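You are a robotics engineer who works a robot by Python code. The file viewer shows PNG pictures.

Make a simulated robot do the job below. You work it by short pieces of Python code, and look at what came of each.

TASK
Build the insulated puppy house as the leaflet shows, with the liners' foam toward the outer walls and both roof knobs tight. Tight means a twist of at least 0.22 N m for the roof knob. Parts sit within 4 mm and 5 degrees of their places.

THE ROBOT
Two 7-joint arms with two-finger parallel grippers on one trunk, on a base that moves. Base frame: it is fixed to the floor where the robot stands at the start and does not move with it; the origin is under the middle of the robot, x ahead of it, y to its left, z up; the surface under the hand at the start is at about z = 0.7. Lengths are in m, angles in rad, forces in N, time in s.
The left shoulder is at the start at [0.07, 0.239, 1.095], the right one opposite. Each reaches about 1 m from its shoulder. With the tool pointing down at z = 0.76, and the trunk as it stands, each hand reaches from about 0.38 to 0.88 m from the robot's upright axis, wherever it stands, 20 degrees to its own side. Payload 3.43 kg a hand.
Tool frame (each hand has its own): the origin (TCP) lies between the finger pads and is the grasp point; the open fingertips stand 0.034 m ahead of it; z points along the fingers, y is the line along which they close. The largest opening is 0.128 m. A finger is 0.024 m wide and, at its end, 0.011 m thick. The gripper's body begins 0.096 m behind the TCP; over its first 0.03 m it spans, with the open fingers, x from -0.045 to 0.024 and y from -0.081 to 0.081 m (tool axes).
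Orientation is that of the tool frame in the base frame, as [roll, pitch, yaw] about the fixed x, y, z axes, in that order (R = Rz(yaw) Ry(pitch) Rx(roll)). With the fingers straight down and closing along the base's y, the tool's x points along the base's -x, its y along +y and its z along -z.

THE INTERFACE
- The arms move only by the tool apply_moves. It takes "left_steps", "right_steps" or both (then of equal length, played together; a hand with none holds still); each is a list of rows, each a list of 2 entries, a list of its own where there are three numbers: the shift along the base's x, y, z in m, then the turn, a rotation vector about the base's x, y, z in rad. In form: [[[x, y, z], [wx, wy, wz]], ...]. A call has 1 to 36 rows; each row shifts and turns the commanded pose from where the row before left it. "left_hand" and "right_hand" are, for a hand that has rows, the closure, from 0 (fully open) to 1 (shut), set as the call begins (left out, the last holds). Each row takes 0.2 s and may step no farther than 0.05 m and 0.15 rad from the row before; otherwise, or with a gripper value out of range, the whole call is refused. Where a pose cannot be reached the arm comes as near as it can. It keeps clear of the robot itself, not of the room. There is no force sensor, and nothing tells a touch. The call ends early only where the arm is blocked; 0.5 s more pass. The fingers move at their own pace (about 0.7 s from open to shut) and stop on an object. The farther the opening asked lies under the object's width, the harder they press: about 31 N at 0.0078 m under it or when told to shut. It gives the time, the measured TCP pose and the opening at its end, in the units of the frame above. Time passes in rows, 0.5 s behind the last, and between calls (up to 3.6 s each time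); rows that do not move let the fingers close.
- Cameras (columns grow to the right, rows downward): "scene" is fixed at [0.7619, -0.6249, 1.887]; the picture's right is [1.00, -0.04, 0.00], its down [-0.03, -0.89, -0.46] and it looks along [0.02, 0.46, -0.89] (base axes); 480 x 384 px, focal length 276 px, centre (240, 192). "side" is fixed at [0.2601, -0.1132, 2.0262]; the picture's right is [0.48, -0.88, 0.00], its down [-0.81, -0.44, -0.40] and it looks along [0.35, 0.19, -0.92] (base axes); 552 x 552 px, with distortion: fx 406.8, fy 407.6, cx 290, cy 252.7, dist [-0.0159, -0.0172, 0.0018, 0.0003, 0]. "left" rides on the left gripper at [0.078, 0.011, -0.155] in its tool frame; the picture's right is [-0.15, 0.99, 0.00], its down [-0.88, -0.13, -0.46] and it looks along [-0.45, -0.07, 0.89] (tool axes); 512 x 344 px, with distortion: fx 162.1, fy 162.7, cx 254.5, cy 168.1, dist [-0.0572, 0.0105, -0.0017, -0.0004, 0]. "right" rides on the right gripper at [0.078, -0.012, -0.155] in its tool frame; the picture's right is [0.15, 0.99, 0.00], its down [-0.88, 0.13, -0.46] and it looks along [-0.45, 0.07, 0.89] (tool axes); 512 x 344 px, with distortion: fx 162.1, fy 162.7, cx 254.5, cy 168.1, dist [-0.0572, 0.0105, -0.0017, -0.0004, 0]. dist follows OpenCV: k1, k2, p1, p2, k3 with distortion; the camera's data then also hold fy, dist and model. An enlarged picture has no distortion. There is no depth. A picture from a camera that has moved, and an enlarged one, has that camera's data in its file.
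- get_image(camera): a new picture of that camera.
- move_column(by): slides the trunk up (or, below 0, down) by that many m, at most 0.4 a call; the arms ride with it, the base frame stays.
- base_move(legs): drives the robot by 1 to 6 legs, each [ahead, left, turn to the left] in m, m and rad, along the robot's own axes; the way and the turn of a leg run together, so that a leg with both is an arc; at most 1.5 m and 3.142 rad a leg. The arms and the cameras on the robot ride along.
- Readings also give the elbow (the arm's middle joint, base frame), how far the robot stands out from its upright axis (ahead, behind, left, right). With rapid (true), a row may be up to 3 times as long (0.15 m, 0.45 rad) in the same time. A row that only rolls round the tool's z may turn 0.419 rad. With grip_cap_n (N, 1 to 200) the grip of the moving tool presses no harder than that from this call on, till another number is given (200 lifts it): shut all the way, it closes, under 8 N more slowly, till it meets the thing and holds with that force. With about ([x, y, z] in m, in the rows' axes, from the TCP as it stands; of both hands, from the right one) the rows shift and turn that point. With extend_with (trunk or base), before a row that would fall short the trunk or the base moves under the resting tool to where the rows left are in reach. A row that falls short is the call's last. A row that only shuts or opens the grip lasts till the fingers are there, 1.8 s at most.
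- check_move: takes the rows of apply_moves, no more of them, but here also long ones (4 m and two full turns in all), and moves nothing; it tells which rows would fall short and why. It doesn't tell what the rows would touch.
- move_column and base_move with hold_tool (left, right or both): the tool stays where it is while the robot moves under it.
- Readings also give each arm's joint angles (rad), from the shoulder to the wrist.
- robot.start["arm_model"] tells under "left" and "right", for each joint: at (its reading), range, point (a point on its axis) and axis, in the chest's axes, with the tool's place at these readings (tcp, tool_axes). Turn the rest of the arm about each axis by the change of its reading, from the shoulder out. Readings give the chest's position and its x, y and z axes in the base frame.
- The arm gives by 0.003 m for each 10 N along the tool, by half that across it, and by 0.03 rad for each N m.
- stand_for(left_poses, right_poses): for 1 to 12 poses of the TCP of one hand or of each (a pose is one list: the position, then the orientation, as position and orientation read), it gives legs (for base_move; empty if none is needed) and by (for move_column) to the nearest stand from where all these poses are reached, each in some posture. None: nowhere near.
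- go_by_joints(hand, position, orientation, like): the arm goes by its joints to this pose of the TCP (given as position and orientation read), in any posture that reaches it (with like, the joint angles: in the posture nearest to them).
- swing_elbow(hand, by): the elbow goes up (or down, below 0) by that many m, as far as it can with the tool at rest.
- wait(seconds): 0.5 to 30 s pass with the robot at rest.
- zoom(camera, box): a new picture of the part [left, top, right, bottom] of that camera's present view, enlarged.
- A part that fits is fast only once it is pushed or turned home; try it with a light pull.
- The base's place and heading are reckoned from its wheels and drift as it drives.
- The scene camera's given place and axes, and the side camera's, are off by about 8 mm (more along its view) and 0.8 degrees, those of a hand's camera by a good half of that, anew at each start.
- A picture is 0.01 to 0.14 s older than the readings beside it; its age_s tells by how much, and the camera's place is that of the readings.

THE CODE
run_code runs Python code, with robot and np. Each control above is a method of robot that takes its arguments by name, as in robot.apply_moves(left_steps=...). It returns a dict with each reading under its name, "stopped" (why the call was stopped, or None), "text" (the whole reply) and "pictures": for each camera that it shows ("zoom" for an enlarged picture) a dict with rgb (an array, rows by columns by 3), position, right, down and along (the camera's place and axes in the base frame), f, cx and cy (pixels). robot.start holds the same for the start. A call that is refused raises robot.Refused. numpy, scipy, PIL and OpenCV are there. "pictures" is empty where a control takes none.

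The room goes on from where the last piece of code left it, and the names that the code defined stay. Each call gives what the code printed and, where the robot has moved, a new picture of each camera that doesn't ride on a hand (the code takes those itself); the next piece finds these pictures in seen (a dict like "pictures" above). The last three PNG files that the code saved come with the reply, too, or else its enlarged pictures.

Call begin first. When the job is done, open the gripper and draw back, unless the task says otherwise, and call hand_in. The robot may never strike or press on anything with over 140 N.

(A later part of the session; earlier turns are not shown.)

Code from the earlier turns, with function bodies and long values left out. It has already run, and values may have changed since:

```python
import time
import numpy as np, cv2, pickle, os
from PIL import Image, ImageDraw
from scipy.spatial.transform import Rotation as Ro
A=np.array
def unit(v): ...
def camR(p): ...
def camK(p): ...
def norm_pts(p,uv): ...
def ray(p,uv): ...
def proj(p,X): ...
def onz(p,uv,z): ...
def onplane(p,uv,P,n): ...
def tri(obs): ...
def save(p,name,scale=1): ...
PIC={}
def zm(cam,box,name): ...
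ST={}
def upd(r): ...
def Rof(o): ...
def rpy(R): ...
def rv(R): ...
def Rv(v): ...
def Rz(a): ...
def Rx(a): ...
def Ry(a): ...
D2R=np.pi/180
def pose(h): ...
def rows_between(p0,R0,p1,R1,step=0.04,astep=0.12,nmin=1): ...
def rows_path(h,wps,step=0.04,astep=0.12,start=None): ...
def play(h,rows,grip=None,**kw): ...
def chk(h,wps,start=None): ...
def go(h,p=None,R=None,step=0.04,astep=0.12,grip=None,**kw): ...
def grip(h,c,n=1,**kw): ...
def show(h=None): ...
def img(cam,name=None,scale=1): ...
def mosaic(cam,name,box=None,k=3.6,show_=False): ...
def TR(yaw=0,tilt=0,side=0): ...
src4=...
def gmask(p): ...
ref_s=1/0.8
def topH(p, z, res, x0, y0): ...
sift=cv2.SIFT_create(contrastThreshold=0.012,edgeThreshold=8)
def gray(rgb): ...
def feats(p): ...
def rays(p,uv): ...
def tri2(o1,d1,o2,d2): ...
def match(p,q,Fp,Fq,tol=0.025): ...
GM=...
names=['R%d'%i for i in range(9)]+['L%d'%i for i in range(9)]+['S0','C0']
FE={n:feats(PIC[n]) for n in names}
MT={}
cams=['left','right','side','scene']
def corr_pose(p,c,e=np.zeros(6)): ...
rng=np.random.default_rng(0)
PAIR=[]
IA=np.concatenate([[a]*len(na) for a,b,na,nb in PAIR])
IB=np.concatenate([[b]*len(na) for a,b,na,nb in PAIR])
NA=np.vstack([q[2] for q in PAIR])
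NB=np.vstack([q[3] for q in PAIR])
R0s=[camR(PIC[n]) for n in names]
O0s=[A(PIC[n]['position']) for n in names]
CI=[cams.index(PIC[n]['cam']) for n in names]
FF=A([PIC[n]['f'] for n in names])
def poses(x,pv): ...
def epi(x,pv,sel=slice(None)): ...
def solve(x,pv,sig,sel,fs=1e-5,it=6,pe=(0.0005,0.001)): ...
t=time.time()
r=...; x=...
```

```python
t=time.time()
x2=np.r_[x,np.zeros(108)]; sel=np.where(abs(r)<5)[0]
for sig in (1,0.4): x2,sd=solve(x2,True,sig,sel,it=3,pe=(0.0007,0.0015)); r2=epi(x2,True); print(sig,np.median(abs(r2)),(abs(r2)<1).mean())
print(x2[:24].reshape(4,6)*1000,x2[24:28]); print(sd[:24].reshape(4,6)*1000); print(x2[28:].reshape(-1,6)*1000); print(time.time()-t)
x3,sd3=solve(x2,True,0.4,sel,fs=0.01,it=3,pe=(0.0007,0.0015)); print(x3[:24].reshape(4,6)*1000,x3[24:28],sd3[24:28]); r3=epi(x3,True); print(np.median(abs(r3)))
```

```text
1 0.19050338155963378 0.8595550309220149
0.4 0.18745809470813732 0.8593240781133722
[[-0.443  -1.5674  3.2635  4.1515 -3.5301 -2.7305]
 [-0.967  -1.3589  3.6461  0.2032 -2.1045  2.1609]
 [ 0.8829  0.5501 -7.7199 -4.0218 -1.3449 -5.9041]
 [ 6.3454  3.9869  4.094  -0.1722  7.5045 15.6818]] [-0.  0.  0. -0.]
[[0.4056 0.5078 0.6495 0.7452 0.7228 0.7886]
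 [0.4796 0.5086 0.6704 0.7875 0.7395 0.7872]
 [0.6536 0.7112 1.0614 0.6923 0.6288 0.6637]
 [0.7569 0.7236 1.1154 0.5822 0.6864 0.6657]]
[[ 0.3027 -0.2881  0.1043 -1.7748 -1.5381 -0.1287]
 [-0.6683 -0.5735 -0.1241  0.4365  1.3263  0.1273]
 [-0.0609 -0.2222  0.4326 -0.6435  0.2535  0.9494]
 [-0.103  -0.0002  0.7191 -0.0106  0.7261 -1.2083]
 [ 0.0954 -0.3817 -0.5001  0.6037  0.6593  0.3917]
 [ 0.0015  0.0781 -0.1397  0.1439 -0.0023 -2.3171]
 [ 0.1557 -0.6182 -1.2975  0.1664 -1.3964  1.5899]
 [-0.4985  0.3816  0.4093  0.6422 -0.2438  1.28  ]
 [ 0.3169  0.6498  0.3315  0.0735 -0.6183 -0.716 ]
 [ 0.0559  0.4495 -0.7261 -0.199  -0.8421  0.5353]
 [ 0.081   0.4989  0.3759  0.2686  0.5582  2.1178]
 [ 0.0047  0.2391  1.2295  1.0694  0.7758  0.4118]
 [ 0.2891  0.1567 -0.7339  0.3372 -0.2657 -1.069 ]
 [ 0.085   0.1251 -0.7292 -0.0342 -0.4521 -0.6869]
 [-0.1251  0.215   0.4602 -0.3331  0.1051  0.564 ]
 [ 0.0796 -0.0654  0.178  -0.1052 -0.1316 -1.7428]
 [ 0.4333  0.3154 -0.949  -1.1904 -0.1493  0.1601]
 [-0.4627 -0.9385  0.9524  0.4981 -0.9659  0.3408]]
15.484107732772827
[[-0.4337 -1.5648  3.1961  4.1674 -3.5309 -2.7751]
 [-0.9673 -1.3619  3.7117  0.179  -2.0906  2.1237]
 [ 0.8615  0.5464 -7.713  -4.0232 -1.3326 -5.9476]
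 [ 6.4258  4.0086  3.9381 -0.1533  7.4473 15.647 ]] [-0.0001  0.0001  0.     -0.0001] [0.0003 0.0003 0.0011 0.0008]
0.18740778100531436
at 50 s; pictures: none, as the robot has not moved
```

```python
CAL={c:x2[6*i:6*i+6].copy() for i,c in enumerate(cams)}
def setpose(p,o,R):
    p['position']=A(o); p['right']=R[:,0].copy(); p['down']=R[:,1].copy(); p['along']=R[:,2].copy()
O,R=poses(x2,True)
for i,n in enumerate(names):
    p=PIC[n]; p.setdefault('raw',(O0s[i],R0s[i])); u,s,vt=np.linalg.svd(R[i]); setpose(p,O[i],u@vt); pickle.dump(p,open('pics/'+n+'.pkl','wb'))
pickle.dump(CAL,open('cal.pkl','wb'))
# tracks
par={}
def find(a):
    while par.setdefault(a,a)!=a: par[a]=par[par[a]]; a=par[a]
    return a
for (a,b),m in MT.items():
    X,e,s,t_=tri2(PIC[a]['position'],rays(PIC[a],FE[a][0][m[:,0]]),PIC[b]['position'],rays(PIC[b],FE[b][0][m[:,1]]))
    ok=e<0.0012*(s+t_)/2
    for i,j in m[ok]: par[find((a,int(i)))]=find((b,int(j)))
TK={}
for k in list(par): TK.setdefault(find(k),[]).append(k)
MAPX=[];MAPT=[]
for tk in TK.values():
    if len(tk)<3 or len(set(a for a,i in tk))<len(tk): continue
    o=A([PIC[a]['position'] for a,i in tk]); d=A([rays(PIC[a],FE[a][0][i:i+1])[0] for a,i in tk])
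    Q=np.eye(3)-d[:,:,None]*d[:,None,:]; M=Q.sum(0)
    if np.linalg.eigvalsh(M)[0]<0.04: continue
    X=np.linalg.solve(M,np.einsum('nij,nj->i',Q,o)); dist=np.linalg.norm(X-o,axis=1); e=np.linalg.norm(np.cross(X-o,d),axis=1)/dist
    if e.max()<0.0015: MAPX.append(X); MAPT.append(tk)
MAPX=A(MAPX); print(len(MAPX))
hh,ee=np.histogram(MAPX[:,2],np.arange(0.7,0.83,0.002)); print([(round(a,3),int(b)) for a,b in zip(ee,hh) if b>5]); print('floor',np.median(MAPX[abs(MAPX[:,2])<0.03,2]))
def T8(*obs): return tri([(PIC[n],A(uv)/s) for n,s,uv in obs])
print('studL',T8(('R1',.8,(1283,213)),('L2',.8,(318,363)),('L1',.8,(238,20)),('S0',.8,(663,679)),('R0',1,(1457,352))))
print('studR',T8(('R1',.8,(607,70)),('S0',.8,(1123,732)),('R0',1,(895,497))))
print('FR outer',T8(('R1',.8,(574,23)),('S0',.8,(1149,769)),('R0',1,(856,463))))
print('FL outer',T8(('R1',.8,(1299,180)),('S0',.8,(636,713)),('R0',1,(1467,303))))
print('BR outer',T8(('R1',.8,(576,603)),('S0',.8,(1162,367)),('R4',.8,(995,461)),('R0',1,(957,833))))
print('BL outer',T8(('S0',.8,(733,324)),('R3',.8,(1010,484)),('L2',.8,(813,544))))
print('table FL',T8(('S0',.8,(249,788)),('R0',1,(1706,141))))
print('table FR',T8(('S0',.8,(1651,944)),('R0',1,(444,507)),('R1',.8,(103,8))))
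```

```text
4615
[(np.float64(0.7), 117), (np.float64(0.712), 8), (np.float64(0.718), 24), (np.float64(0.72), 440), (np.float64(0.722), 122), (np.float64(0.724), 18), (np.float64(0.726), 82), (np.float64(0.728), 18), (np.float64(0.73), 17), (np.float64(0.732), 28), (np.float64(0.734), 23), (np.float64(0.736), 7), (np.float64(0.738), 12), (np.float64(0.74), 6), (np.float64(0.742), 9), (np.float64(0.746), 56), (np.float64(0.748), 25), (np.float64(0.75), 13), (np.float64(0.752), 12), (np.float64(0.754), 19), (np.float64(0.756), 13), (np.float64(0.758), 16), (np.float64(0.76), 6), (np.float64(0.762), 7), (np.float64(0.764), 7), (np.float64(0.766), 12), (np.float64(0.768), 11), (np.float64(0.77), 7), (np.float64(0.776), 7), (np.float64(0.778), 9), (np.float64(0.782), 9), (np.float64(0.798), 20), (np.float64(0.8), 224), (np.float64(0.802), 11), (np.float64(0.804), 11), (np.float64(0.806), 15), (np.float64(0.808), 16), (np.float64(0.81), 15), (np.float64(0.812), 18), (np.float64(0.814), 55), (np.float64(0.816), 37), (np.float64(0.818), 56), (np.float64(0.82), 60), (np.float64(0.822), 36), (np.float64(0.824), 28), (np.float64(0.826), 78)]
floor 0.0013519259710677311
studL (array([0.3665, 0.1896, 1.0573]), array([0.0002, 0.0001, 0.0002, 0.0002, 0.0005]))
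studR (array([ 0.5   , -0.1358,  1.0565]), array([0.0002, 0.0004, 0.0004]))
FR outer (array([ 0.4879, -0.1654,  1.0313]), array([0.0005, 0.002 , 0.0022]))
FL outer (array([0.3371, 0.2013, 1.0312]), array([0.0002, 0.0005, 0.0003]))
BR outer (array([ 0.8351, -0.023 ,  0.9798]), array([0.0006, 0.0011, 0.0003, 0.0005]))
BL outer (array([0.6857, 0.3441, 0.9779]), array([0.0004, 0.0009, 0.0007]))
table FL (array([0.112 , 0.6046, 0.7003]), array([0.0006, 0.0006]))
table FR (array([ 0.6509, -0.6807,  0.6955]), array([0.0004, 0.0003, 0.0003]))
at 50 s; pictures: none, as the robot has not moved
```

```python
src5 = r'''
def H2W(x): return HO+HR@A(x,float) if np.ndim(x)==1 else HO+A(x,float)@HR.T
def W2H(X): return (A(X,float)-HO)@HR
def rect(p,O,ea,eb,ar,br,res,grid=0.01,gam=0.75,lab=None,alpha=0.3,frame=None):
    # plane in house frame; picture right = ea (ar[0]->ar[1]), picture down = eb (br[0]->br[1])
    if isinstance(p,str): p=PIC[p]
    FO,FR=(HO,HR) if frame is None else frame
    sa=np.sign(ar[1]-ar[0]); sb=np.sign(br[1]-br[0]); w=int(abs(ar[1]-ar[0])/res)+1; h=int(abs(br[1]-br[0])/res)+1
    ea,eb,O=A(ea,float),A(eb,float),A(O,float)
    M=np.stack([FR@ea*res*sa,FR@eb*res*sb,FO+FR@(O+ea*ar[0]+eb*br[0])-A(p['position'])],1)
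    Hm=camK(p)[0]@camR(p).T@M
    im=cv2.warpPerspective(p['rgb'],Hm,(w,h),flags=cv2.WARP_INVERSE_MAP|cv2.INTER_CUBIC)
    im=(255*(im/255.)**gam).astype(np.uint8); ov=im.copy()
    ga=np.arange(np.ceil(min(ar)/grid-1e-9),np.floor(max(ar)/grid+1e-9)+1)*grid; gb=np.arange(np.ceil(min(br)/grid-1e-9),np.floor(max(br)/grid+1e-9)+1)*grid
    for a in ga: c=int(round((a-ar[0])/res*sa)); cv2.line(ov,(c,0),(c,h),(0,255,255),1)
    for b in gb: c=int(round((b-br[0])/res*sb)); cv2.line(ov,(0,c),(w,c),(0,255,255),1)
    im=cv2.addWeighted(ov,alpha,im,1-alpha,0)
    for a in ga: c=int(round((a-ar[0])/res*sa)); cv2.putText(im,'%d'%round(a*1000),(c+2,12),0,0.38,(255,255,0),1,cv2.LINE_AA)
    for b in gb: c=int(round((b-br[0])/res*sb)); cv2.putText(im,'%d'%round(b*1000),(2,c-2),0,0.38,(255,255,0),1,cv2.LINE_AA)
    cv2.putText(im,lab or p.get('name',''),(w//2-20,h-6),0,0.5,(255,80,255),1,cv2.LINE_AA)
    return im
def top(p,z,xr,yr,res,slope=0,**k):
    # x up, y left
    return rect(p,[0,0,z],[0,1,0],[1,0,slope],(max(yr),min(yr)),(max(xr),min(xr)),res,**k)
def sheet(ims,nc,name):
    h=max(i.shape[0] for i in ims)+4; w=max(i.shape[1] for i in ims)+4; nr=(len(ims)+nc-1)//nc
    o=np.zeros((h*nr,w*nc,3),np.uint8)
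    for k,i in enumerate(ims): o[k//nc*h:k//nc*h+i.shape[0],k%nc*w:k%nc*w+i.shape[1]]=i
    Image.fromarray(o).save(name+'.png')
'''
open('view.py','w').write(src5); exec(src5)
HO=A([0.5865,0.0893,0.]); HR=Rz(22.3*D2R)
print(W2H([[0.3665,0.1896,1.0573],[0.5,-0.1358,1.0565],[0.3371,0.2013,1.0312],[0.8351,-0.023,0.9798],[0.6857,0.3441,0.9779],[0.112,0.6046,0.7],[0.6509,-0.6807,0.7]]))
k=dict(res=0.0002,slope=-0.14)
sheet([top(n,1.005,(0.11,0.2),(0.12,0.21),**k) for n in('L2','L5','L4','S0')]+[top(n,1.005,(0.11,0.2),(-0.12,-0.21),**k) for n in('R2','R4','R6','S0')],4,'a')
sheet([top(n,1.005,(-0.11,-0.2),(0.12,0.21),**k) for n in('L2','L6','R1','S0')]+[top(n,1.005,(-0.11,-0.2),(-0.12,-0.21),**k) for n in('R1','R7','R0','S0')],4,'b')
sheet([top(n,0.745,(-0.21,0.21),(-0.22,0.22),0.0005,grid=0.02) for n in('R1','L6')],2,'c')
```

```text
[[-0.1655  0.1763  1.0573]
 [-0.1654 -0.1754  1.0565]
 [-0.1882  0.1983  1.0312]
 [ 0.1874 -0.1982  0.9798]
 [ 0.1885  0.1981  0.9779]
 [-0.2435  0.6568  0.7   ]
 [-0.2326 -0.7368  0.7   ]]
at 50 s; pictures: a.png, b.png, c.png
```

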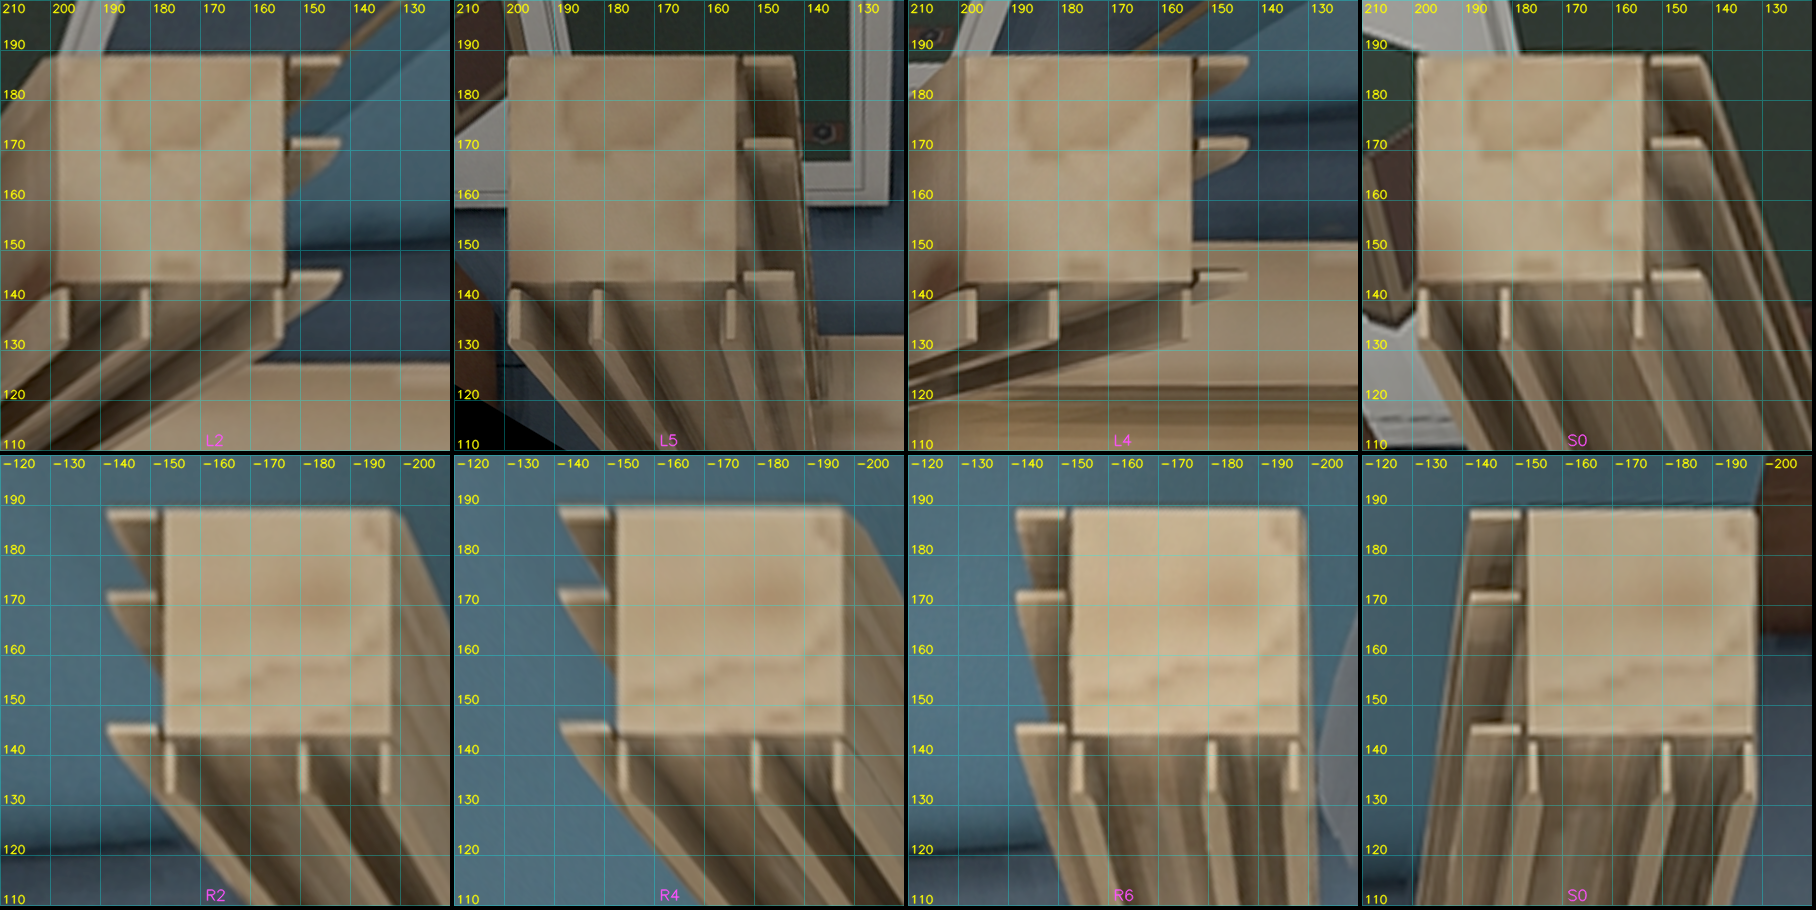

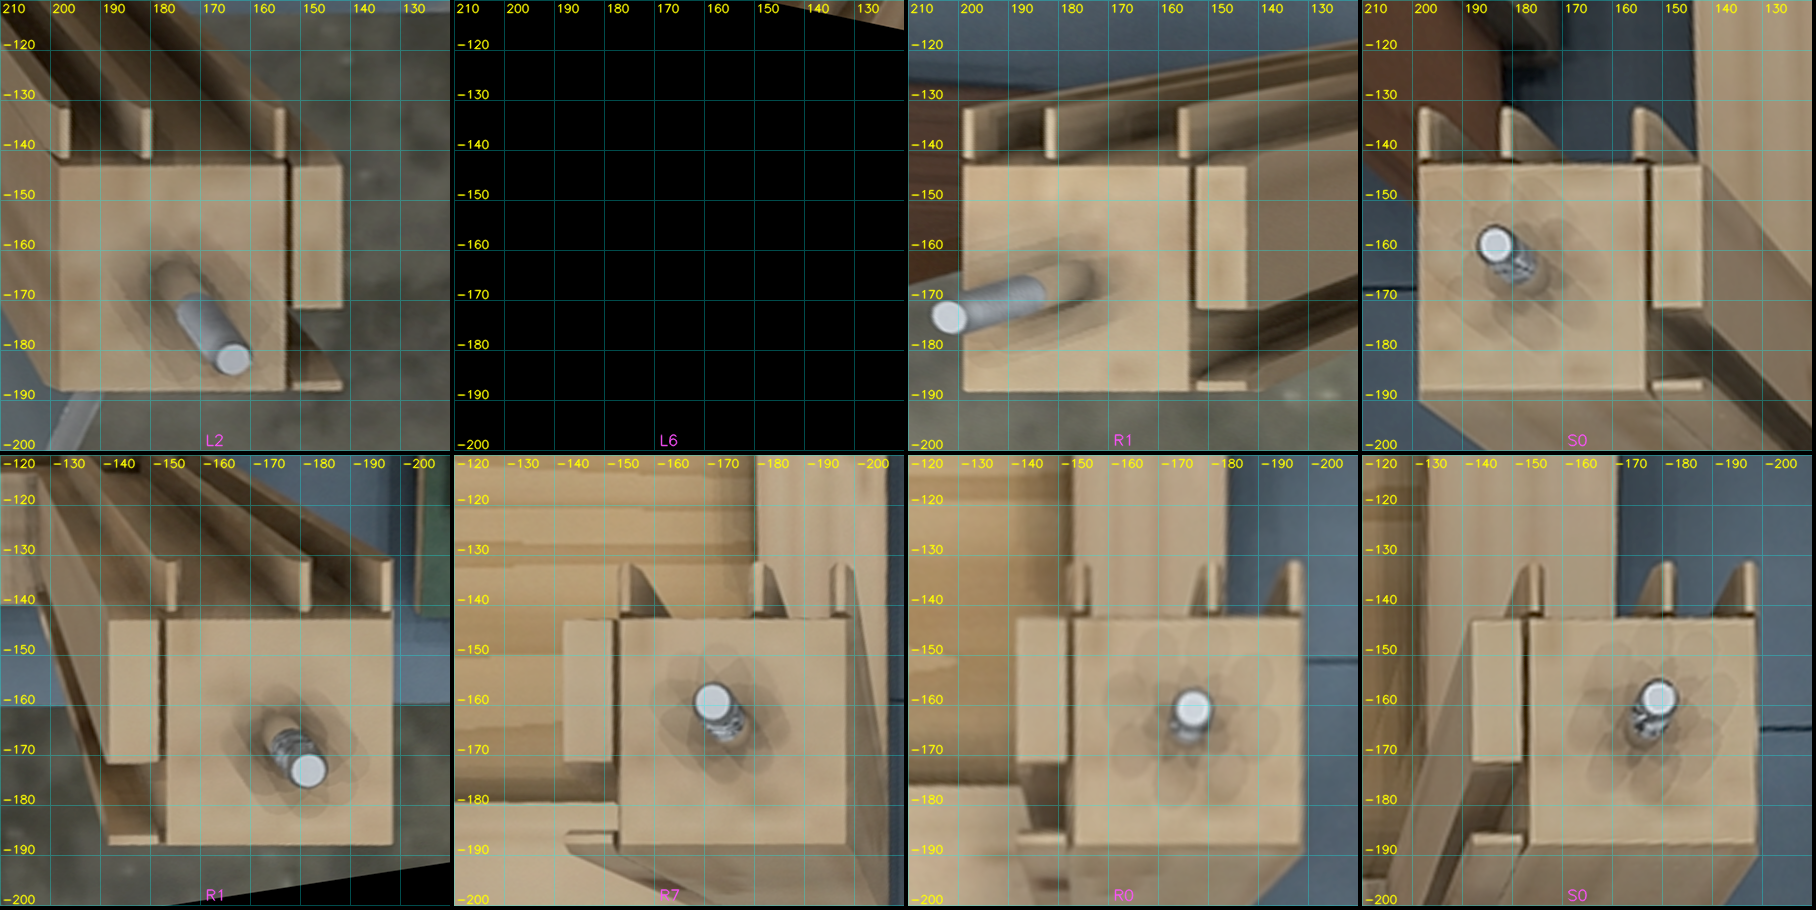

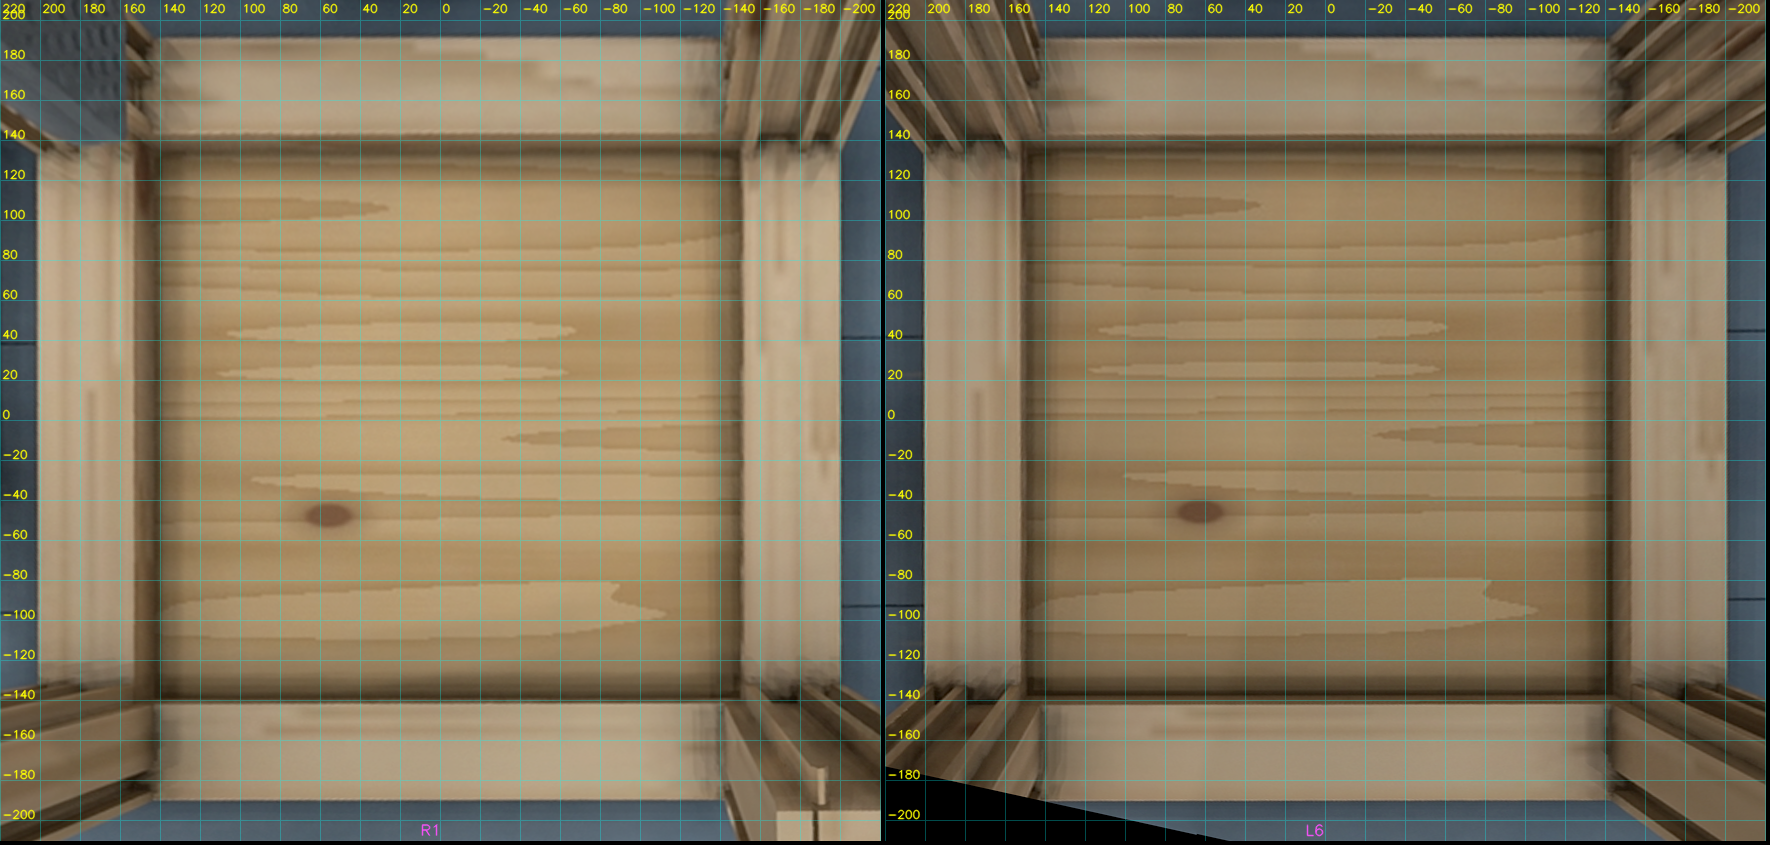

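```python
HO=H2W([0.0004,0,0])
def TH(*obs):
    X,e=T8(*obs); return W2H(X),e
def SC(s,c,*more): return TH(('S0',.8,s),('C0',.7,c),*more)
for n,a in dict(foam_bl=((1191,128),(797,481)),foam_br=((1484,153),(944,678)),foam_fr=((1483,167),(929,683)),foam_fl=((1191,143),(785,486)),foam_bot_fr=((1385,324),(851,787)),
 lin1_bl=((884,296),(549,407)),lin1_br=((1181,288),(667,545)),lin1_fr=((1181,306),(653,550)),lin1_fl=((884,314),(536,411)),
 lin2_bl=((931,202),(639,393)),lin2_br=((1220,206),(756,539)),lin2_fl=((930,219),(627,398)),lin2_fr=((1220,222),(743,544)),
 w1_bl=((1049,261),(647,477)),w1_br=((1348,263),(773,640)),w1_fr=((1348,272),(766,643)),w1_bot=((1279,399),(729,743)),
 door_far=((657,290),(451,281)),door_near=((589,600),(226,354)),back_far=((477,298),(401,227)),back_near=((393,594),(197,290)),
 floor_far=((398,263),(377,165)),floor_near=((309,551),(178,222)),lin3_far=((291,280),(357,152)),lin3_near=((187,571),(162,211)),
 w2_l=((200,659),(106,229)),knob1=((574,506),(367,398)),holeL=((1241,790),(394,852)),holeR=((1604,829),(514,1141)),roofFL=((1191,847),(339,843)),roofBL=((1205,439),(652,704)),roofFR=((1652,896),(483,1211)),roofBR=((1613,479),(836,1020))).items():
    print(n,*SC(*a))
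print('w2 r',TH(('S0',.8,(541,717)),('L2',.8,(447,166))),TH(('S0',.8,(538,727)),('L2',.8,(434,158))))
print('w2 bot',TH(('S0',.8,(607,769)),('L2',.8,(549,214)),('L1',.8,(627,144))))
print('knob2',TH(('L8',.8,(964,473)),('L0',1,(0,0))) if 0 else W2H(onz(PIC['L8'],A((964,473))/.8,0.715)))
M=W2H(MAPX); s=(abs(M[:,0])<0.13)&(abs(M[:,1])<0.14)&(M[:,2]>0.69)&(M[:,2]<0.76); print('recess',np.median(M[s,2]),s.sum())
s=(M[:,0]>-0.15)&(M[:,0]<0.15)&(M[:,1]<-0.3)&(M[:,1]>-0.7)&(M[:,2]>0.69)&(M[:,2]<0.76); print('roof',np.median(M[s,2]),s.sum(),np.linalg.lstsq(np.c_[M[s,:2],np.ones(s.sum())],M[s,2],rcond=None)[0])
s=(abs(M[:,2]-0.701)<0.003); print('table',np.median(M[s,2]),s.sum(),np.linalg.lstsq(np.c_[M[s,:2],np.ones(s.sum())],M[s,2],rcond=None)[0])
```

```text
foam_bl [ 0.4415 -0.2118  1.0001] [0.0003 0.0003]
foam_br [ 0.4425 -0.493   1.0019] [0.0006 0.0006]
foam_fr [ 0.4254 -0.4912  1.0022] [0.0009 0.0009]
foam_fl [ 0.4246 -0.2125  1.0002] [0.0004 0.0004]
foam_bot_fr [ 0.4253 -0.4911  0.7015] [0.0002 0.0002]
lin1_bl [0.259  0.0678 0.9326] [0.0012 0.0012]
lin1_br [ 0.2746 -0.2131  0.9773] [0.0001 0.0001]
lin1_fr [ 0.2555 -0.2136  0.9786] [0.0009 0.0009]
lin1_fl [0.2385 0.0651 0.9361] [0.0001 0.0001]
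lin2_bl [0.3714 0.0352 0.9367] [0.0001 0.0001]
lin2_br [ 0.3719 -0.2472  0.9744] [0.0008 0.0008]
lin2_fl [0.3527 0.0341 0.9361] [0.0011 0.0011]
lin2_fr [ 0.3539 -0.2476  0.9751] [0.0001 0.0001]
w1_bl [ 0.3182 -0.0884  0.9336] [0.0003 0.0003]
w1_br [ 0.3201 -0.3696  0.9762] [0.0008 0.0008]
w1_fr [ 0.311  -0.3696  0.9757] [0.0002 0.0002]
w1_bot [ 0.3138 -0.3694  0.7003] [0.0005 0.0005]
door_far [0.2112 0.272  0.9882] [0.0011 0.0011]
door_near [-0.0928  0.2663  0.9941] [0.0003 0.0003]
back_far [0.2059 0.4563 0.9438] [0.0006 0.0006]
back_near [-0.094   0.4523  0.9468] [0.0001 0.0001]
floor_far [0.1993 0.5068 1.0093] [0.0002 0.0002]
floor_near [-0.0835  0.4988  1.0168] [0.001 0.001]
lin3_far [0.2053 0.6406 0.9445] [0.0001 0.0001]
lin3_near [-0.0944  0.64    0.9424] [0.0013 0.0013]
w2_l [-0.1756  0.5796  0.9803] [0.0006 0.0006]
knob1 [0.0882 0.396  0.7108] [0.0007 0.0007]
holeL [-0.1388 -0.3303  0.7352] [0.0001 0.0001]
holeR [-0.136  -0.6821  0.7345] [0.0001 0.0001]
roofFL [-0.1967 -0.2859  0.722 ] [0.0002 0.0002]
roofBL [ 0.2422 -0.2836  0.7231] [0.0002 0.0002]
roofFR [-0.1925 -0.7278  0.7238] [0.0002 0.0002]
roofBR [ 0.243  -0.7255  0.7286] [0.0003 0.0003]
w2 r (array([-0.1831,  0.3015,  0.9369]), array([0.0005, 0.0005])) (array([-0.1918,  0.3016,  0.9378]), array([0.0006, 0.0006]))
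w2 bot (array([-0.1845,  0.3023,  0.7004]), array([0.0002, 0.0013, 0.0011]))
knob2 [0.2875 0.5912 0.715 ]
recess 0.7217139494944219 567
roof 0.7279584477048631 73 [-0.0235  0.0015  0.7297]
table 0.7006302523281096 133 [0.0007 0.0002 0.7006]
at 50 s; pictures: none, as the robot has not moved
```

```python
src6 = r'''
AM=robot.start['arm_model']
def rot(a,t):
    x,y,z=a; c,s=np.cos(t),np.sin(t); C=1-c
    return A([[c+x*x*C,x*y*C-z*s,x*z*C+y*s],[y*x*C+z*s,c+y*y*C,y*z*C-x*s],[z*x*C-y*s,z*y*C+x*s,c+z*z*C]])
ARM={h:dict(q0=A(m['at']),lim=A(m['range']),P=A(m['point']),W=A([unit(a) for a in m['axis']]),t=A(m['tcp']),R=Ro.from_matrix(A(m['tool_axes']).T).as_matrix()) for h,m in AM.items()}
def fk(h,q):
    m=ARM[h]; R=np.eye(3); t=np.zeros(3); P=[];W=[]
    for i in range(7):
        P.append(R@m['P'][i]+t); W.append(R@m['W'][i]); Ri=rot(m['W'][i],q[i]-m['q0'][i]); t=t+R@(m['P'][i]-Ri@m['P'][i]); R=R@Ri
    return R@m['t']+t,R@m['R'],A(P),A(W)
def chest(): return A(ST['chest position'],float),A(ST['chest axes'],float).T
def ik(h,p,R,q,ch=None,it=60,mid=0.0,marg=0.03):
    co,cR=chest() if ch is None else ch
    p=cR.T@(A(p)-co); R=cR.T@R; q=A(q,float).copy(); lim=ARM[h]['lim']; c=lim.mean(1); rg=(lim[:,1]-lim[:,0])/2
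    for k in range(it):
        t,Rt,P,W=fk(h,q); e=np.r_[p-t,0.3*rv(R@Rt.T)]
        if np.linalg.norm(e)<3e-4 and (mid==0 or k>12): break
        J=np.vstack([np.cross(W,t-P).T,0.3*W.T])
        for rep in range(2):
            Jp=J.T@np.linalg.inv(J@J.T+2e-4*np.eye(6)); dq=Jp@e
            if mid and k<10: u=(q-c)/rg; dq+=(np.eye(7)-Jp@J)@(-mid*u**5)
            hit=((q<=lim[:,0]+marg+1e-9)&(dq<0))|((q>=lim[:,1]-marg-1e-9)&(dq>0))
            if not hit.any(): break
            J[:,hit]=0
        q=np.clip(q+dq*min(1,0.4/(abs(dq).max()+1e-9)),lim[:,0]+marg,lim[:,1]-marg)
    t,Rt,P,W=fk(h,q); return q,np.linalg.norm(np.r_[p-t,0.3*rv(R@Rt.T)]),co+P@cR.T
def margin(h,q): lim=ARM[h]['lim']; return np.minimum(q-lim[:,0],lim[:,1]-q)
def iks(h,p,R,ch=None,n=20,seed=0):
    rg=np.random.default_rng(seed); lim=ARM[h]['lim']; out=[]
    for i in range(n):
        q,e,P=ik(h,p,R,rg.uniform(lim[:,0],lim[:,1]),ch)
        if e<1e-3:
            q2,e2,P2=ik(h,p,R,q,ch,mid=0.5)
            if e2<1e-3: q,P=q2,P2
            if all(abs(q-o[0]).max()>0.5 for o in out): out.append((q,P))
    return sorted(out,key=lambda o:-margin(h,o[0]).min())
def chH(x,y,hd,z):  # chest for a base stand in house frame
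    R=HR@Rz(hd*D2R); o=H2W([x,y,0]); return o+R@A([0.004,0.001,0])+A([0,0,z]),R
def track(h,q,wps,ch,verbose=True):
    # wps house-frame poses
    worst=9; p0=None
    for p,R in wps:
        p=H2W(p); R=HR@R
        if p0 is None: n=1; p0,R0=p,R
        else: n=max(1,int(np.linalg.norm(p-p0)/0.06),int(np.linalg.norm(rv(R@R0.T))/0.2))
        em=0
        for s in np.arange(1,n+1)/n:
            q,e,P=ik(h,p0+(p-p0)*s,Rv(rv(R@R0.T)*s)@R0,q,ch,mid=0.1,it=30); em=max(em,e); worst=min(worst,margin(h,q).min() if e<1.5e-3 else -e)
        if verbose: print('  ',W2H(p).round(3),'e %.4f'%em,q.round(2),'elb',W2H(P[3]).round(2))
        p0,R0=p,R
    return worst,q
def TZ(z,y):  # tool rotation from its z and y axes
    z=unit(z); y=A(y,float); y=unit(y-z*(y@z)); return np.stack([np.cross(y,z),y,z],1)
def hpose(h):
    p,R=pose(h); return W2H(p),HR.T@R
'''
open('kin.py','w').write(src6); exec(src6)
for h in('left','right'):
    t,R,P,W=fk(h,ST[h+'_joint angles']); co,cR=chest(); p,Rm=pose(h); print(co+cR@t-p,rv(cR@R@Rm.T), co+cR@P[3]-ST[h+'_elbow'])
print(W2H([0,0,0]),W2H(PIC['S0']['position']),W2H(PIC['C0']['position']))
k=dict(res=0.0002)
ims=[]
for n in('R1','L6','R2','S0'):
    ims+=[top(n,0.751,(0.125,0.2),(-0.02,0.02),**k),top(n,0.751,(-0.125,-0.2),(-0.02,0.02),**k)]
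sheet(ims,8,'a')
ims=[]
for n in('R1','L6','R2','S0'):
    ims+=[top(n,0.751,(-0.02,0.02),(0.135,0.21),**k),top(n,0.751,(-0.02,0.02),(-0.135,-0.21),**k)]
sheet(ims,4,'b')
sheet([rect(n,[0.425,0,0],[0,1,0],[0,0,1],(-0.19,-0.51),(1.02,0.69),0.0004) for n in('S0','C0')],2,'c')
```

```text
[-0.0044 -0.0002  0.0037] [-0.0027 -0.0035  0.0014] [-0.0028 -0.001   0.0002]
[-0.0042 -0.0005  0.0023] [ 0.0013 -0.0037 -0.0016] [0.0003 0.0005 0.0014]
[-0.5769  0.1399  0.    ] [-0.3827 -0.0648  2.0331] [-0.104  -0.7315  1.8815]
at 50 s; pictures: a.png, b.png, c.png
```

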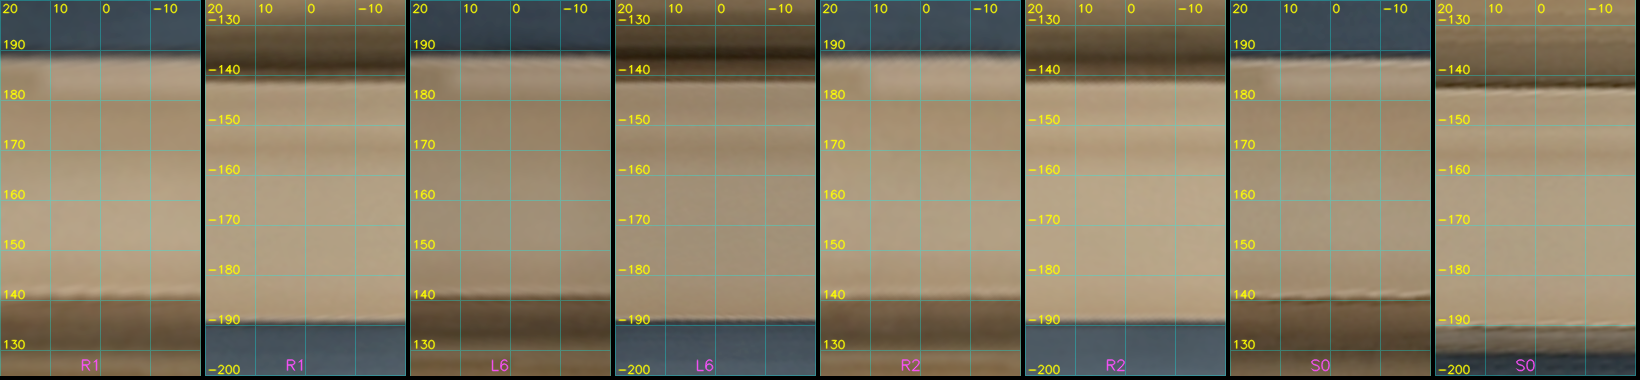

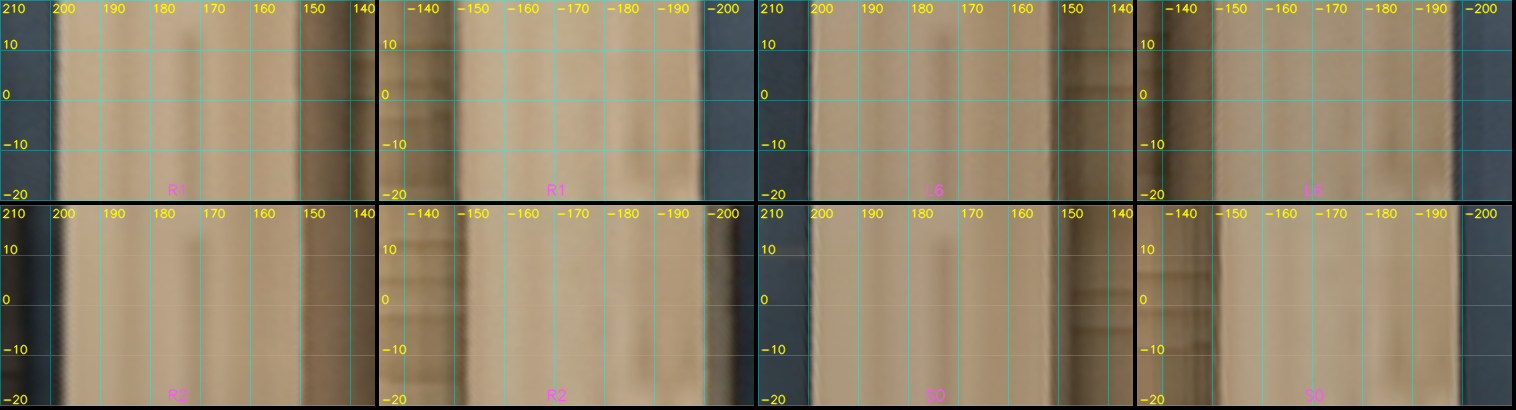

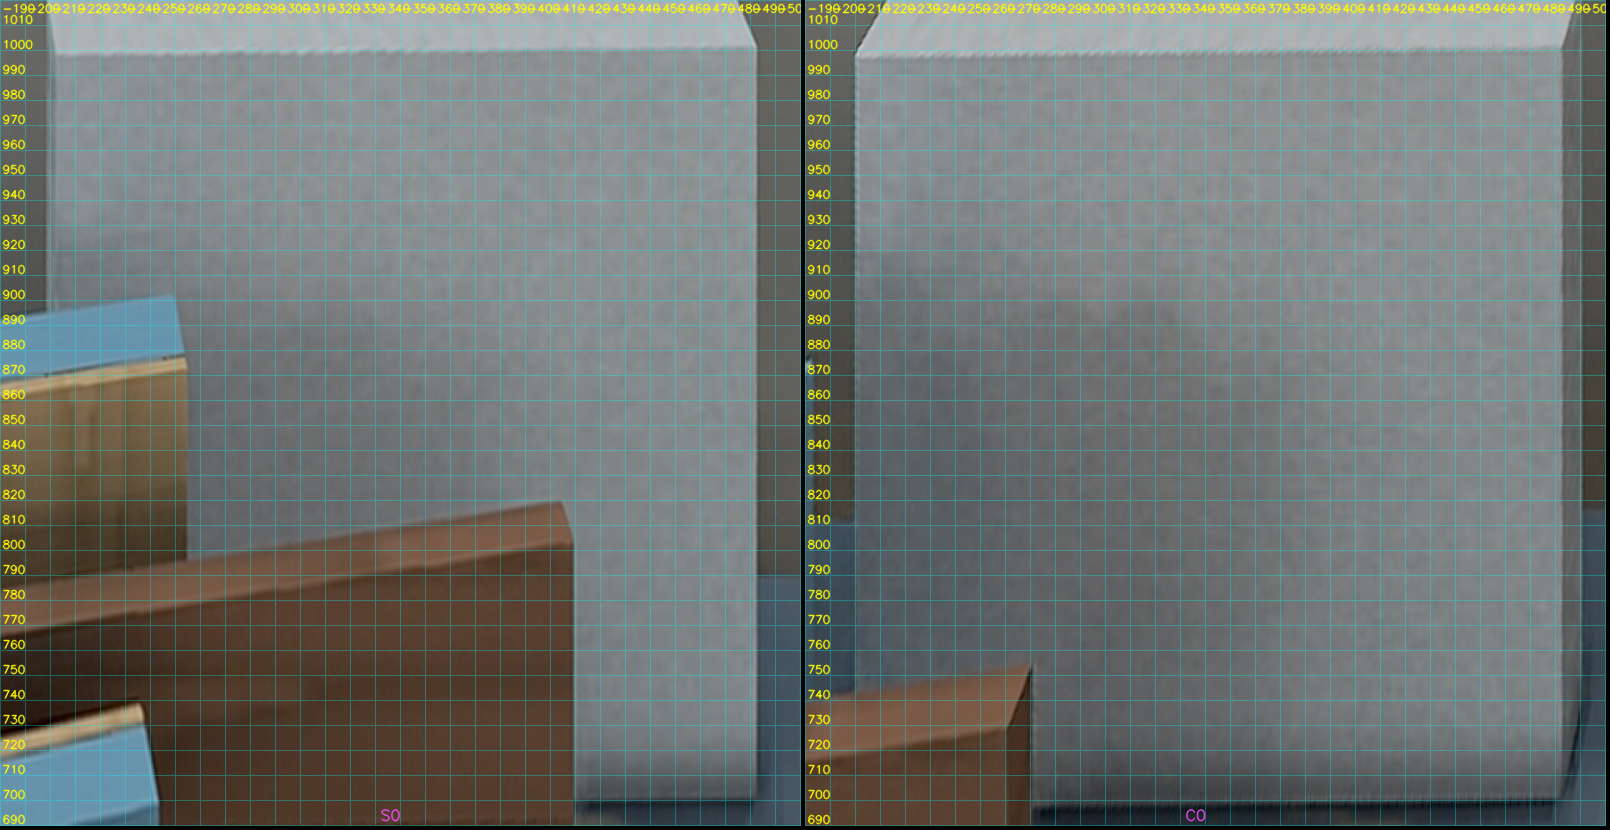

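```python
src7 = r'''
def hw(wps): return [(None if p is None else H2W(p),None if R is None else HR@R) for p,R in wps]
def hchk(h,wps): return chk(h,hw(wps))
def hgo(h,wps,step=0.04,astep=0.12,grip=None,force=False,**kw):
    if not force:
        t=hchk(h,wps)
        if 'short' in t: print('NOT MOVED:',t); raise RuntimeError('short')
    r=play(h,rows_path(h,hw(wps),step,astep),grip,**kw)
    if r.get('stopped'): print(r['text']); raise RuntimeError('stopped')
    return r
def hshow(h):
    p,R=hpose(h); print(h,'H',p.round(4),'z',R[:,2].round(4),'y',R[:,1].round(4),'w',ST[h+'_grip_width'],'q',A(ST[h+'_joint angles']).round(2),'elb',W2H(ST[h+'_elbow']).round(3))
def fixp(p):
    if 'raw' not in p:
        p['raw']=(A(p['position']),camR(p)); o,R=p['raw']; c=CAL[p['cam']]; setpose(p,o+R@c[:3],R@Rv(c[3:]))
    return p
def mos(cam,name,box=None,k=3.6): return fixp(mosaic(cam,name,box,k))
def savef(p,name,scale=1,flip=False,gam=0.8):
    if isinstance(p,str): p=PIC[p]
    im=(255*(p['rgb']/255.)**gam).astype(np.uint8); save({'rgb':im[::-1,::-1] if flip else im},name+'.png',scale)
def settle(s=0.5): return upd(robot.wait(seconds=s))
'''
open('mot2.py','w').write(src7); exec(src7)
hshow('right'); hshow('left')
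W=[((-0.42,-0.55,1.05),TR(0,30)),((-0.35,-0.52,0.85),TR(0,60)),((-0.33,-0.5,0.735),TR(0,68))]
print(hchk('right',W)); track('right',ST['right_joint angles'],[hpose('right')]+W,chest())
```

```text
right H [-0.3601 -0.4327  1.2524] z [-0.0043  0.     -1.    ] y [ 0.377   0.9262 -0.0016] w 0.128 q [ 1.76  1.39 -1.34  2.15 -1.3   1.9  -2.33] elb [-0.665 -0.533  1.372]
left H [0.0405 0.5358 1.2199] z [ 0.1409 -0.4285 -0.8925] y [ 0.1072  0.9028 -0.4165] w 0.1281 q [-0.48  1.33  0.97  1.81  1.8  -1.74  0.48] elb [-0.276  0.733  1.271]
right hand would fall short: row 1, 2, 3 (row 1: joint 7 at its end (1 is at the shoulder); short by 0.071 m and 0.192 rad; another posture of the arm reaches the last pose; with extend_with the robot looks for a place from which the rows are in reach)
   [-0.36  -0.433  1.252] e 0.0000 [ 1.8   1.38 -1.39  2.14 -1.3   1.89 -2.34] elb [-0.66 -0.53  1.38]
   [-0.42 -0.55  1.05] e 0.0106 [-0.44  2.29 -0.78  2.06 -1.86 -0.35 -2.72] elb [-0.61 -0.47  1.58]
   [-0.35 -0.52  0.85] e 0.0018 [-0.41  1.3  -0.45  1.69 -2.26 -0.26 -2.97] elb [-0.78 -0.48  1.22]
   [-0.33  -0.5    0.735] e 0.0000 [-0.11  1.   -0.75  1.28 -2.52 -0.53 -2.87] elb [-0.74 -0.43  1.09]
at 50 s; pictures: scene, side
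```

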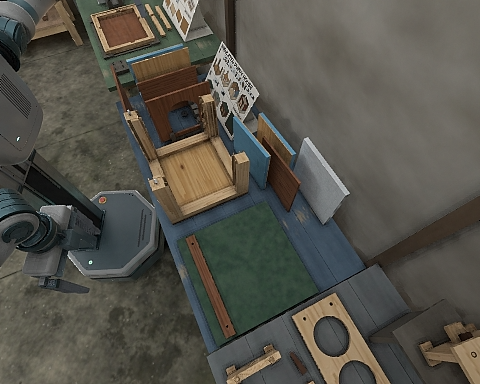

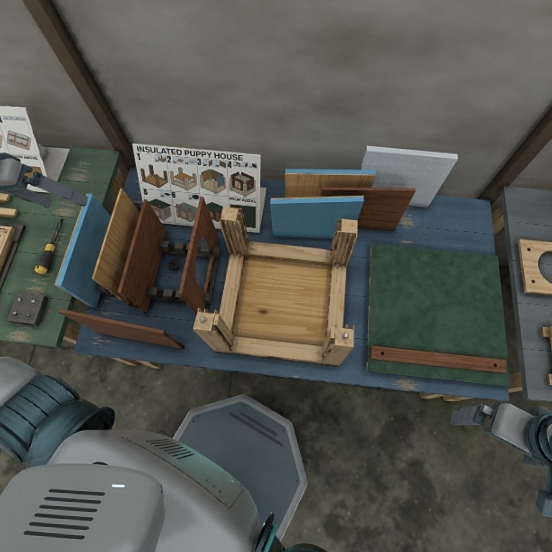

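```python
for s in (1,-1):
    W=[((-0.38,-0.55,1.15),TR(-45*s,0)),((-0.38,-0.55,1.0),TZ((1,0,-1),(0,0,s))),((-0.36,-0.55,0.85),TZ((1,0,-0.4),(0,0,s))),((-0.33,-0.52,0.715),TZ((1,0,-0.0),(0,0,s)))]
    W[0]=((-0.38,-0.55,1.15),TZ((0.3,0,-1),(s,1,0)))
    print(s,hchk('right',W)); track('right',ST['right_joint angles'],[hpose('right')]+W,chest())
```

```text
1 right hand would fall short: row 3, 4 (row 3: joint 3, 7 at its end (1 is at the shoulder); short by 0.1 m and 0.279 rad; another posture of the arm reaches the last pose; with extend_with the robot looks for a place from which the rows are in reach)
   [-0.36  -0.433  1.252] e 0.0000 [ 1.8   1.38 -1.39  2.14 -1.3   1.89 -2.34] elb [-0.66 -0.53  1.38]
   [-0.38 -0.55  1.15] e 0.0000 [ 1.55  1.68 -1.46  2.02 -1.52  1.36 -2.43] elb [-0.78 -0.5   1.35]
   [-0.38 -0.55  1.  ] e 0.0000 [ 1.19  1.78 -1.81  1.98 -1.32  0.22 -2.1 ] elb [-0.82 -0.48  1.36]
   [-0.36 -0.55  0.85] e 0.0552 [ 2.78  2.54 -2.54  1.5  -1.36  1.03 -2.89] elb [-0.79 -0.31  1.02]
   [-0.33  -0.52   0.715] e 0.2617 [ 2.94  2.54 -2.54  1.22 -1.1   0.87 -2.97] elb [-0.74 -0.33  1.01]
-1 right hand would fall short: row 1, 2, 3, 4 (row 1: joint 7 at its end (1 is at the shoulder); short by 0.09 m and 0.681 rad; another posture of the arm reaches the last pose; with extend_with the robot looks for a place from which the rows are in reach)
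   [-0.36  -0.433  1.252] e 0.0000 [ 1.8   1.38 -1.39  2.14 -1.3   1.89 -2.34] elb [-0.66 -0.53  1.38]
   [-0.38 -0.55  1.15] e 0.0596 [-0.38  2.54 -0.66  2.01 -2.83 -0.37 -2.3 ] elb [-0.57 -0.41  1.65]
   [-0.38 -0.55  1.  ] e 0.1310 [-0.51  2.15 -0.41  2.   -2.83 -0.01 -2.97] elb [-0.62 -0.5   1.53]
   [-0.36 -0.55  0.85] e 0.2830 [-0.38  1.55 -0.44  1.35 -2.83 -0.6  -2.97] elb [-0.75 -0.51  1.31]
   [-0.33  -0.52   0.715] e 0.3437 [ 0.4   0.75 -0.8   0.06 -2.83 -1.56 -2.97] elb [-0.57 -0.42  1.05]
at 50 s; pictures: scene, side
```

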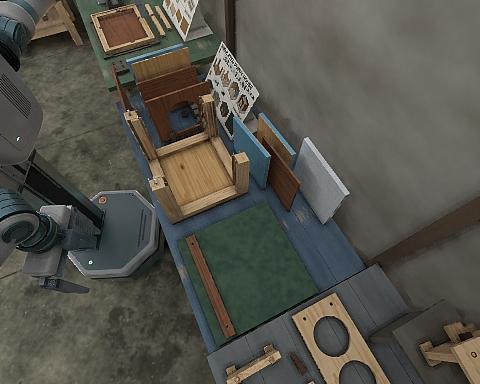

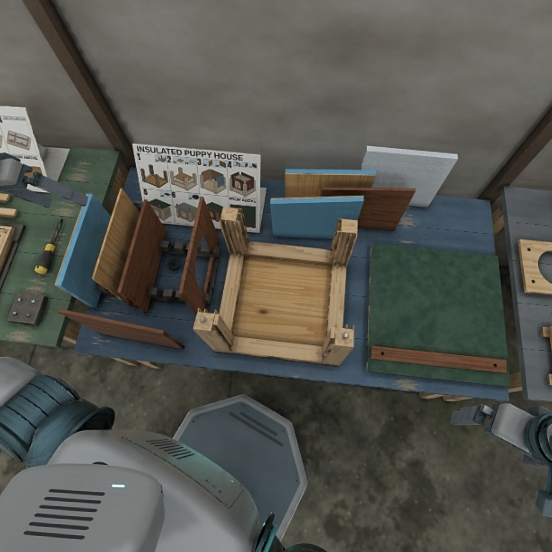

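```python
for s in (1,-1):
    R=TZ((1,0,0),(0,0,s))
    for q,P in iks('right',H2W((-0.33,-0.52,0.715)),HR@R,n=25)[:4]:
        print(s,q.round(2),W2H(P[3]).round(2),margin('right',q).min().round(2), 'up:',track('right',q,[((-0.33,-0.52,0.715),R),((-0.33,-0.58,1.15),R)],chest(),False))
```

```text
1 [ 0.33  0.75 -1.69  0.55 -1.92 -1.41 -1.28] [-0.61 -0.4   1.03] 0.52 up: (np.float64(0.5200218256883868), array([ 0.46  ,  1.7697, -1.2776,  1.8697, -1.9401, -0.8453, -1.3619]))
1 [ 0.09  0.35  0.74  0.55  1.97 -1.39 -0.71] [-0.61 -0.29  0.95] 0.52 up: (np.float64(0.5197881076382501), array([-0.1026,  0.523 ,  0.8757,  1.8695,  1.7361, -1.1199,  0.6669]))
1 [ 0.19  0.74 -1.2   0.55  0.81  1.3   1.93] [-0.63 -0.38  1.02] 0.52 up: (np.float64(0.5182611615148405), array([ 0.0508,  1.8127, -0.9759,  1.8694,  1.2975,  0.9615,  1.7305]))
1 [ 0.02  0.58 -0.23  0.55 -0.12  1.21  2.19] [-0.65 -0.33  0.98] 0.52 up: (np.float64(0.09968288716333418), array([-1.0522,  1.197 ,  0.7097,  1.8691,  0.3858,  0.4447,  2.4098]))
-1 [ 0.33  0.75 -1.69  0.56 -1.92 -1.41  1.86] [-0.61 -0.4   1.03] 0.52 up: (np.float64(0.5208038225269974), array([ 0.467 ,  1.7694, -1.283 ,  1.8698, -1.9416, -0.8435,  1.7807]))
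-1 [ 0.12  0.32  0.9   0.56  1.8  -1.44  2.45] [-0.6  -0.28  0.95] 0.52 up: (np.float64(-0.01159951098976617), array([-0.7277,  1.0131,  0.6253,  1.8645,  2.8323, -0.4402,  2.972 ]))
-1 [ 0.09  0.69 -0.75  0.55  0.41  1.23 -1.11] [-0.65 -0.36  1.  ] 0.52 up: (np.float64(0.5189192565274557), array([-0.3924,  1.9302, -0.7238,  1.8695,  1.4375,  1.1727, -1.4606]))
-1 [ 0.04  0.42  0.44  0.55 -0.85  1.31 -0.76] [-0.63 -0.3   0.96] 0.52 up: (np.float64(0.518838602293854), array([-0.5106,  0.8491,  0.6826,  1.8692, -0.8925,  0.6034,  0.367 ]))
at 50 s; pictures: none, as the robot has not moved
```

```python
def gj(h,p,R,like):
    r=upd(robot.go_by_joints(hand=h,position=[float(v) for v in H2W(p)],orientation=[float(v) for v in rpy(HR@R)],like=[float(v) for v in like])); hshow(h); return r
R=TZ((1,0,0),(0,0,1))
gj('right',(-0.35,-0.58,1.15),R,[0.46,1.77,-1.28,1.87,-1.94,-0.85,-1.36])
R2=TZ((1,0.3,0),(0,0,1))
W=[((-0.35,-0.55,0.95),R),((-0.33,-0.50,0.724),R2)]
print(hchk('right',W))
```

```text
right H [-0.3497 -0.5794  1.1507] z [ 1.      0.001  -0.0022] y [ 0.0022 -0.003   1.    ] w 0.128 q [ 0.46  1.81 -1.33  1.88 -1.95 -0.9  -1.35] elb [-0.786 -0.493  1.41 ]
right hand would fall short: row 2 (row 2: the arm is stretched; short by 0.006 m and 0.0 rad; the last pose is in reach with the trunk moved by -0.1 m; with extend_with the robot looks for a place from which the rows are in reach)
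at 55 s; pictures: scene, side
```

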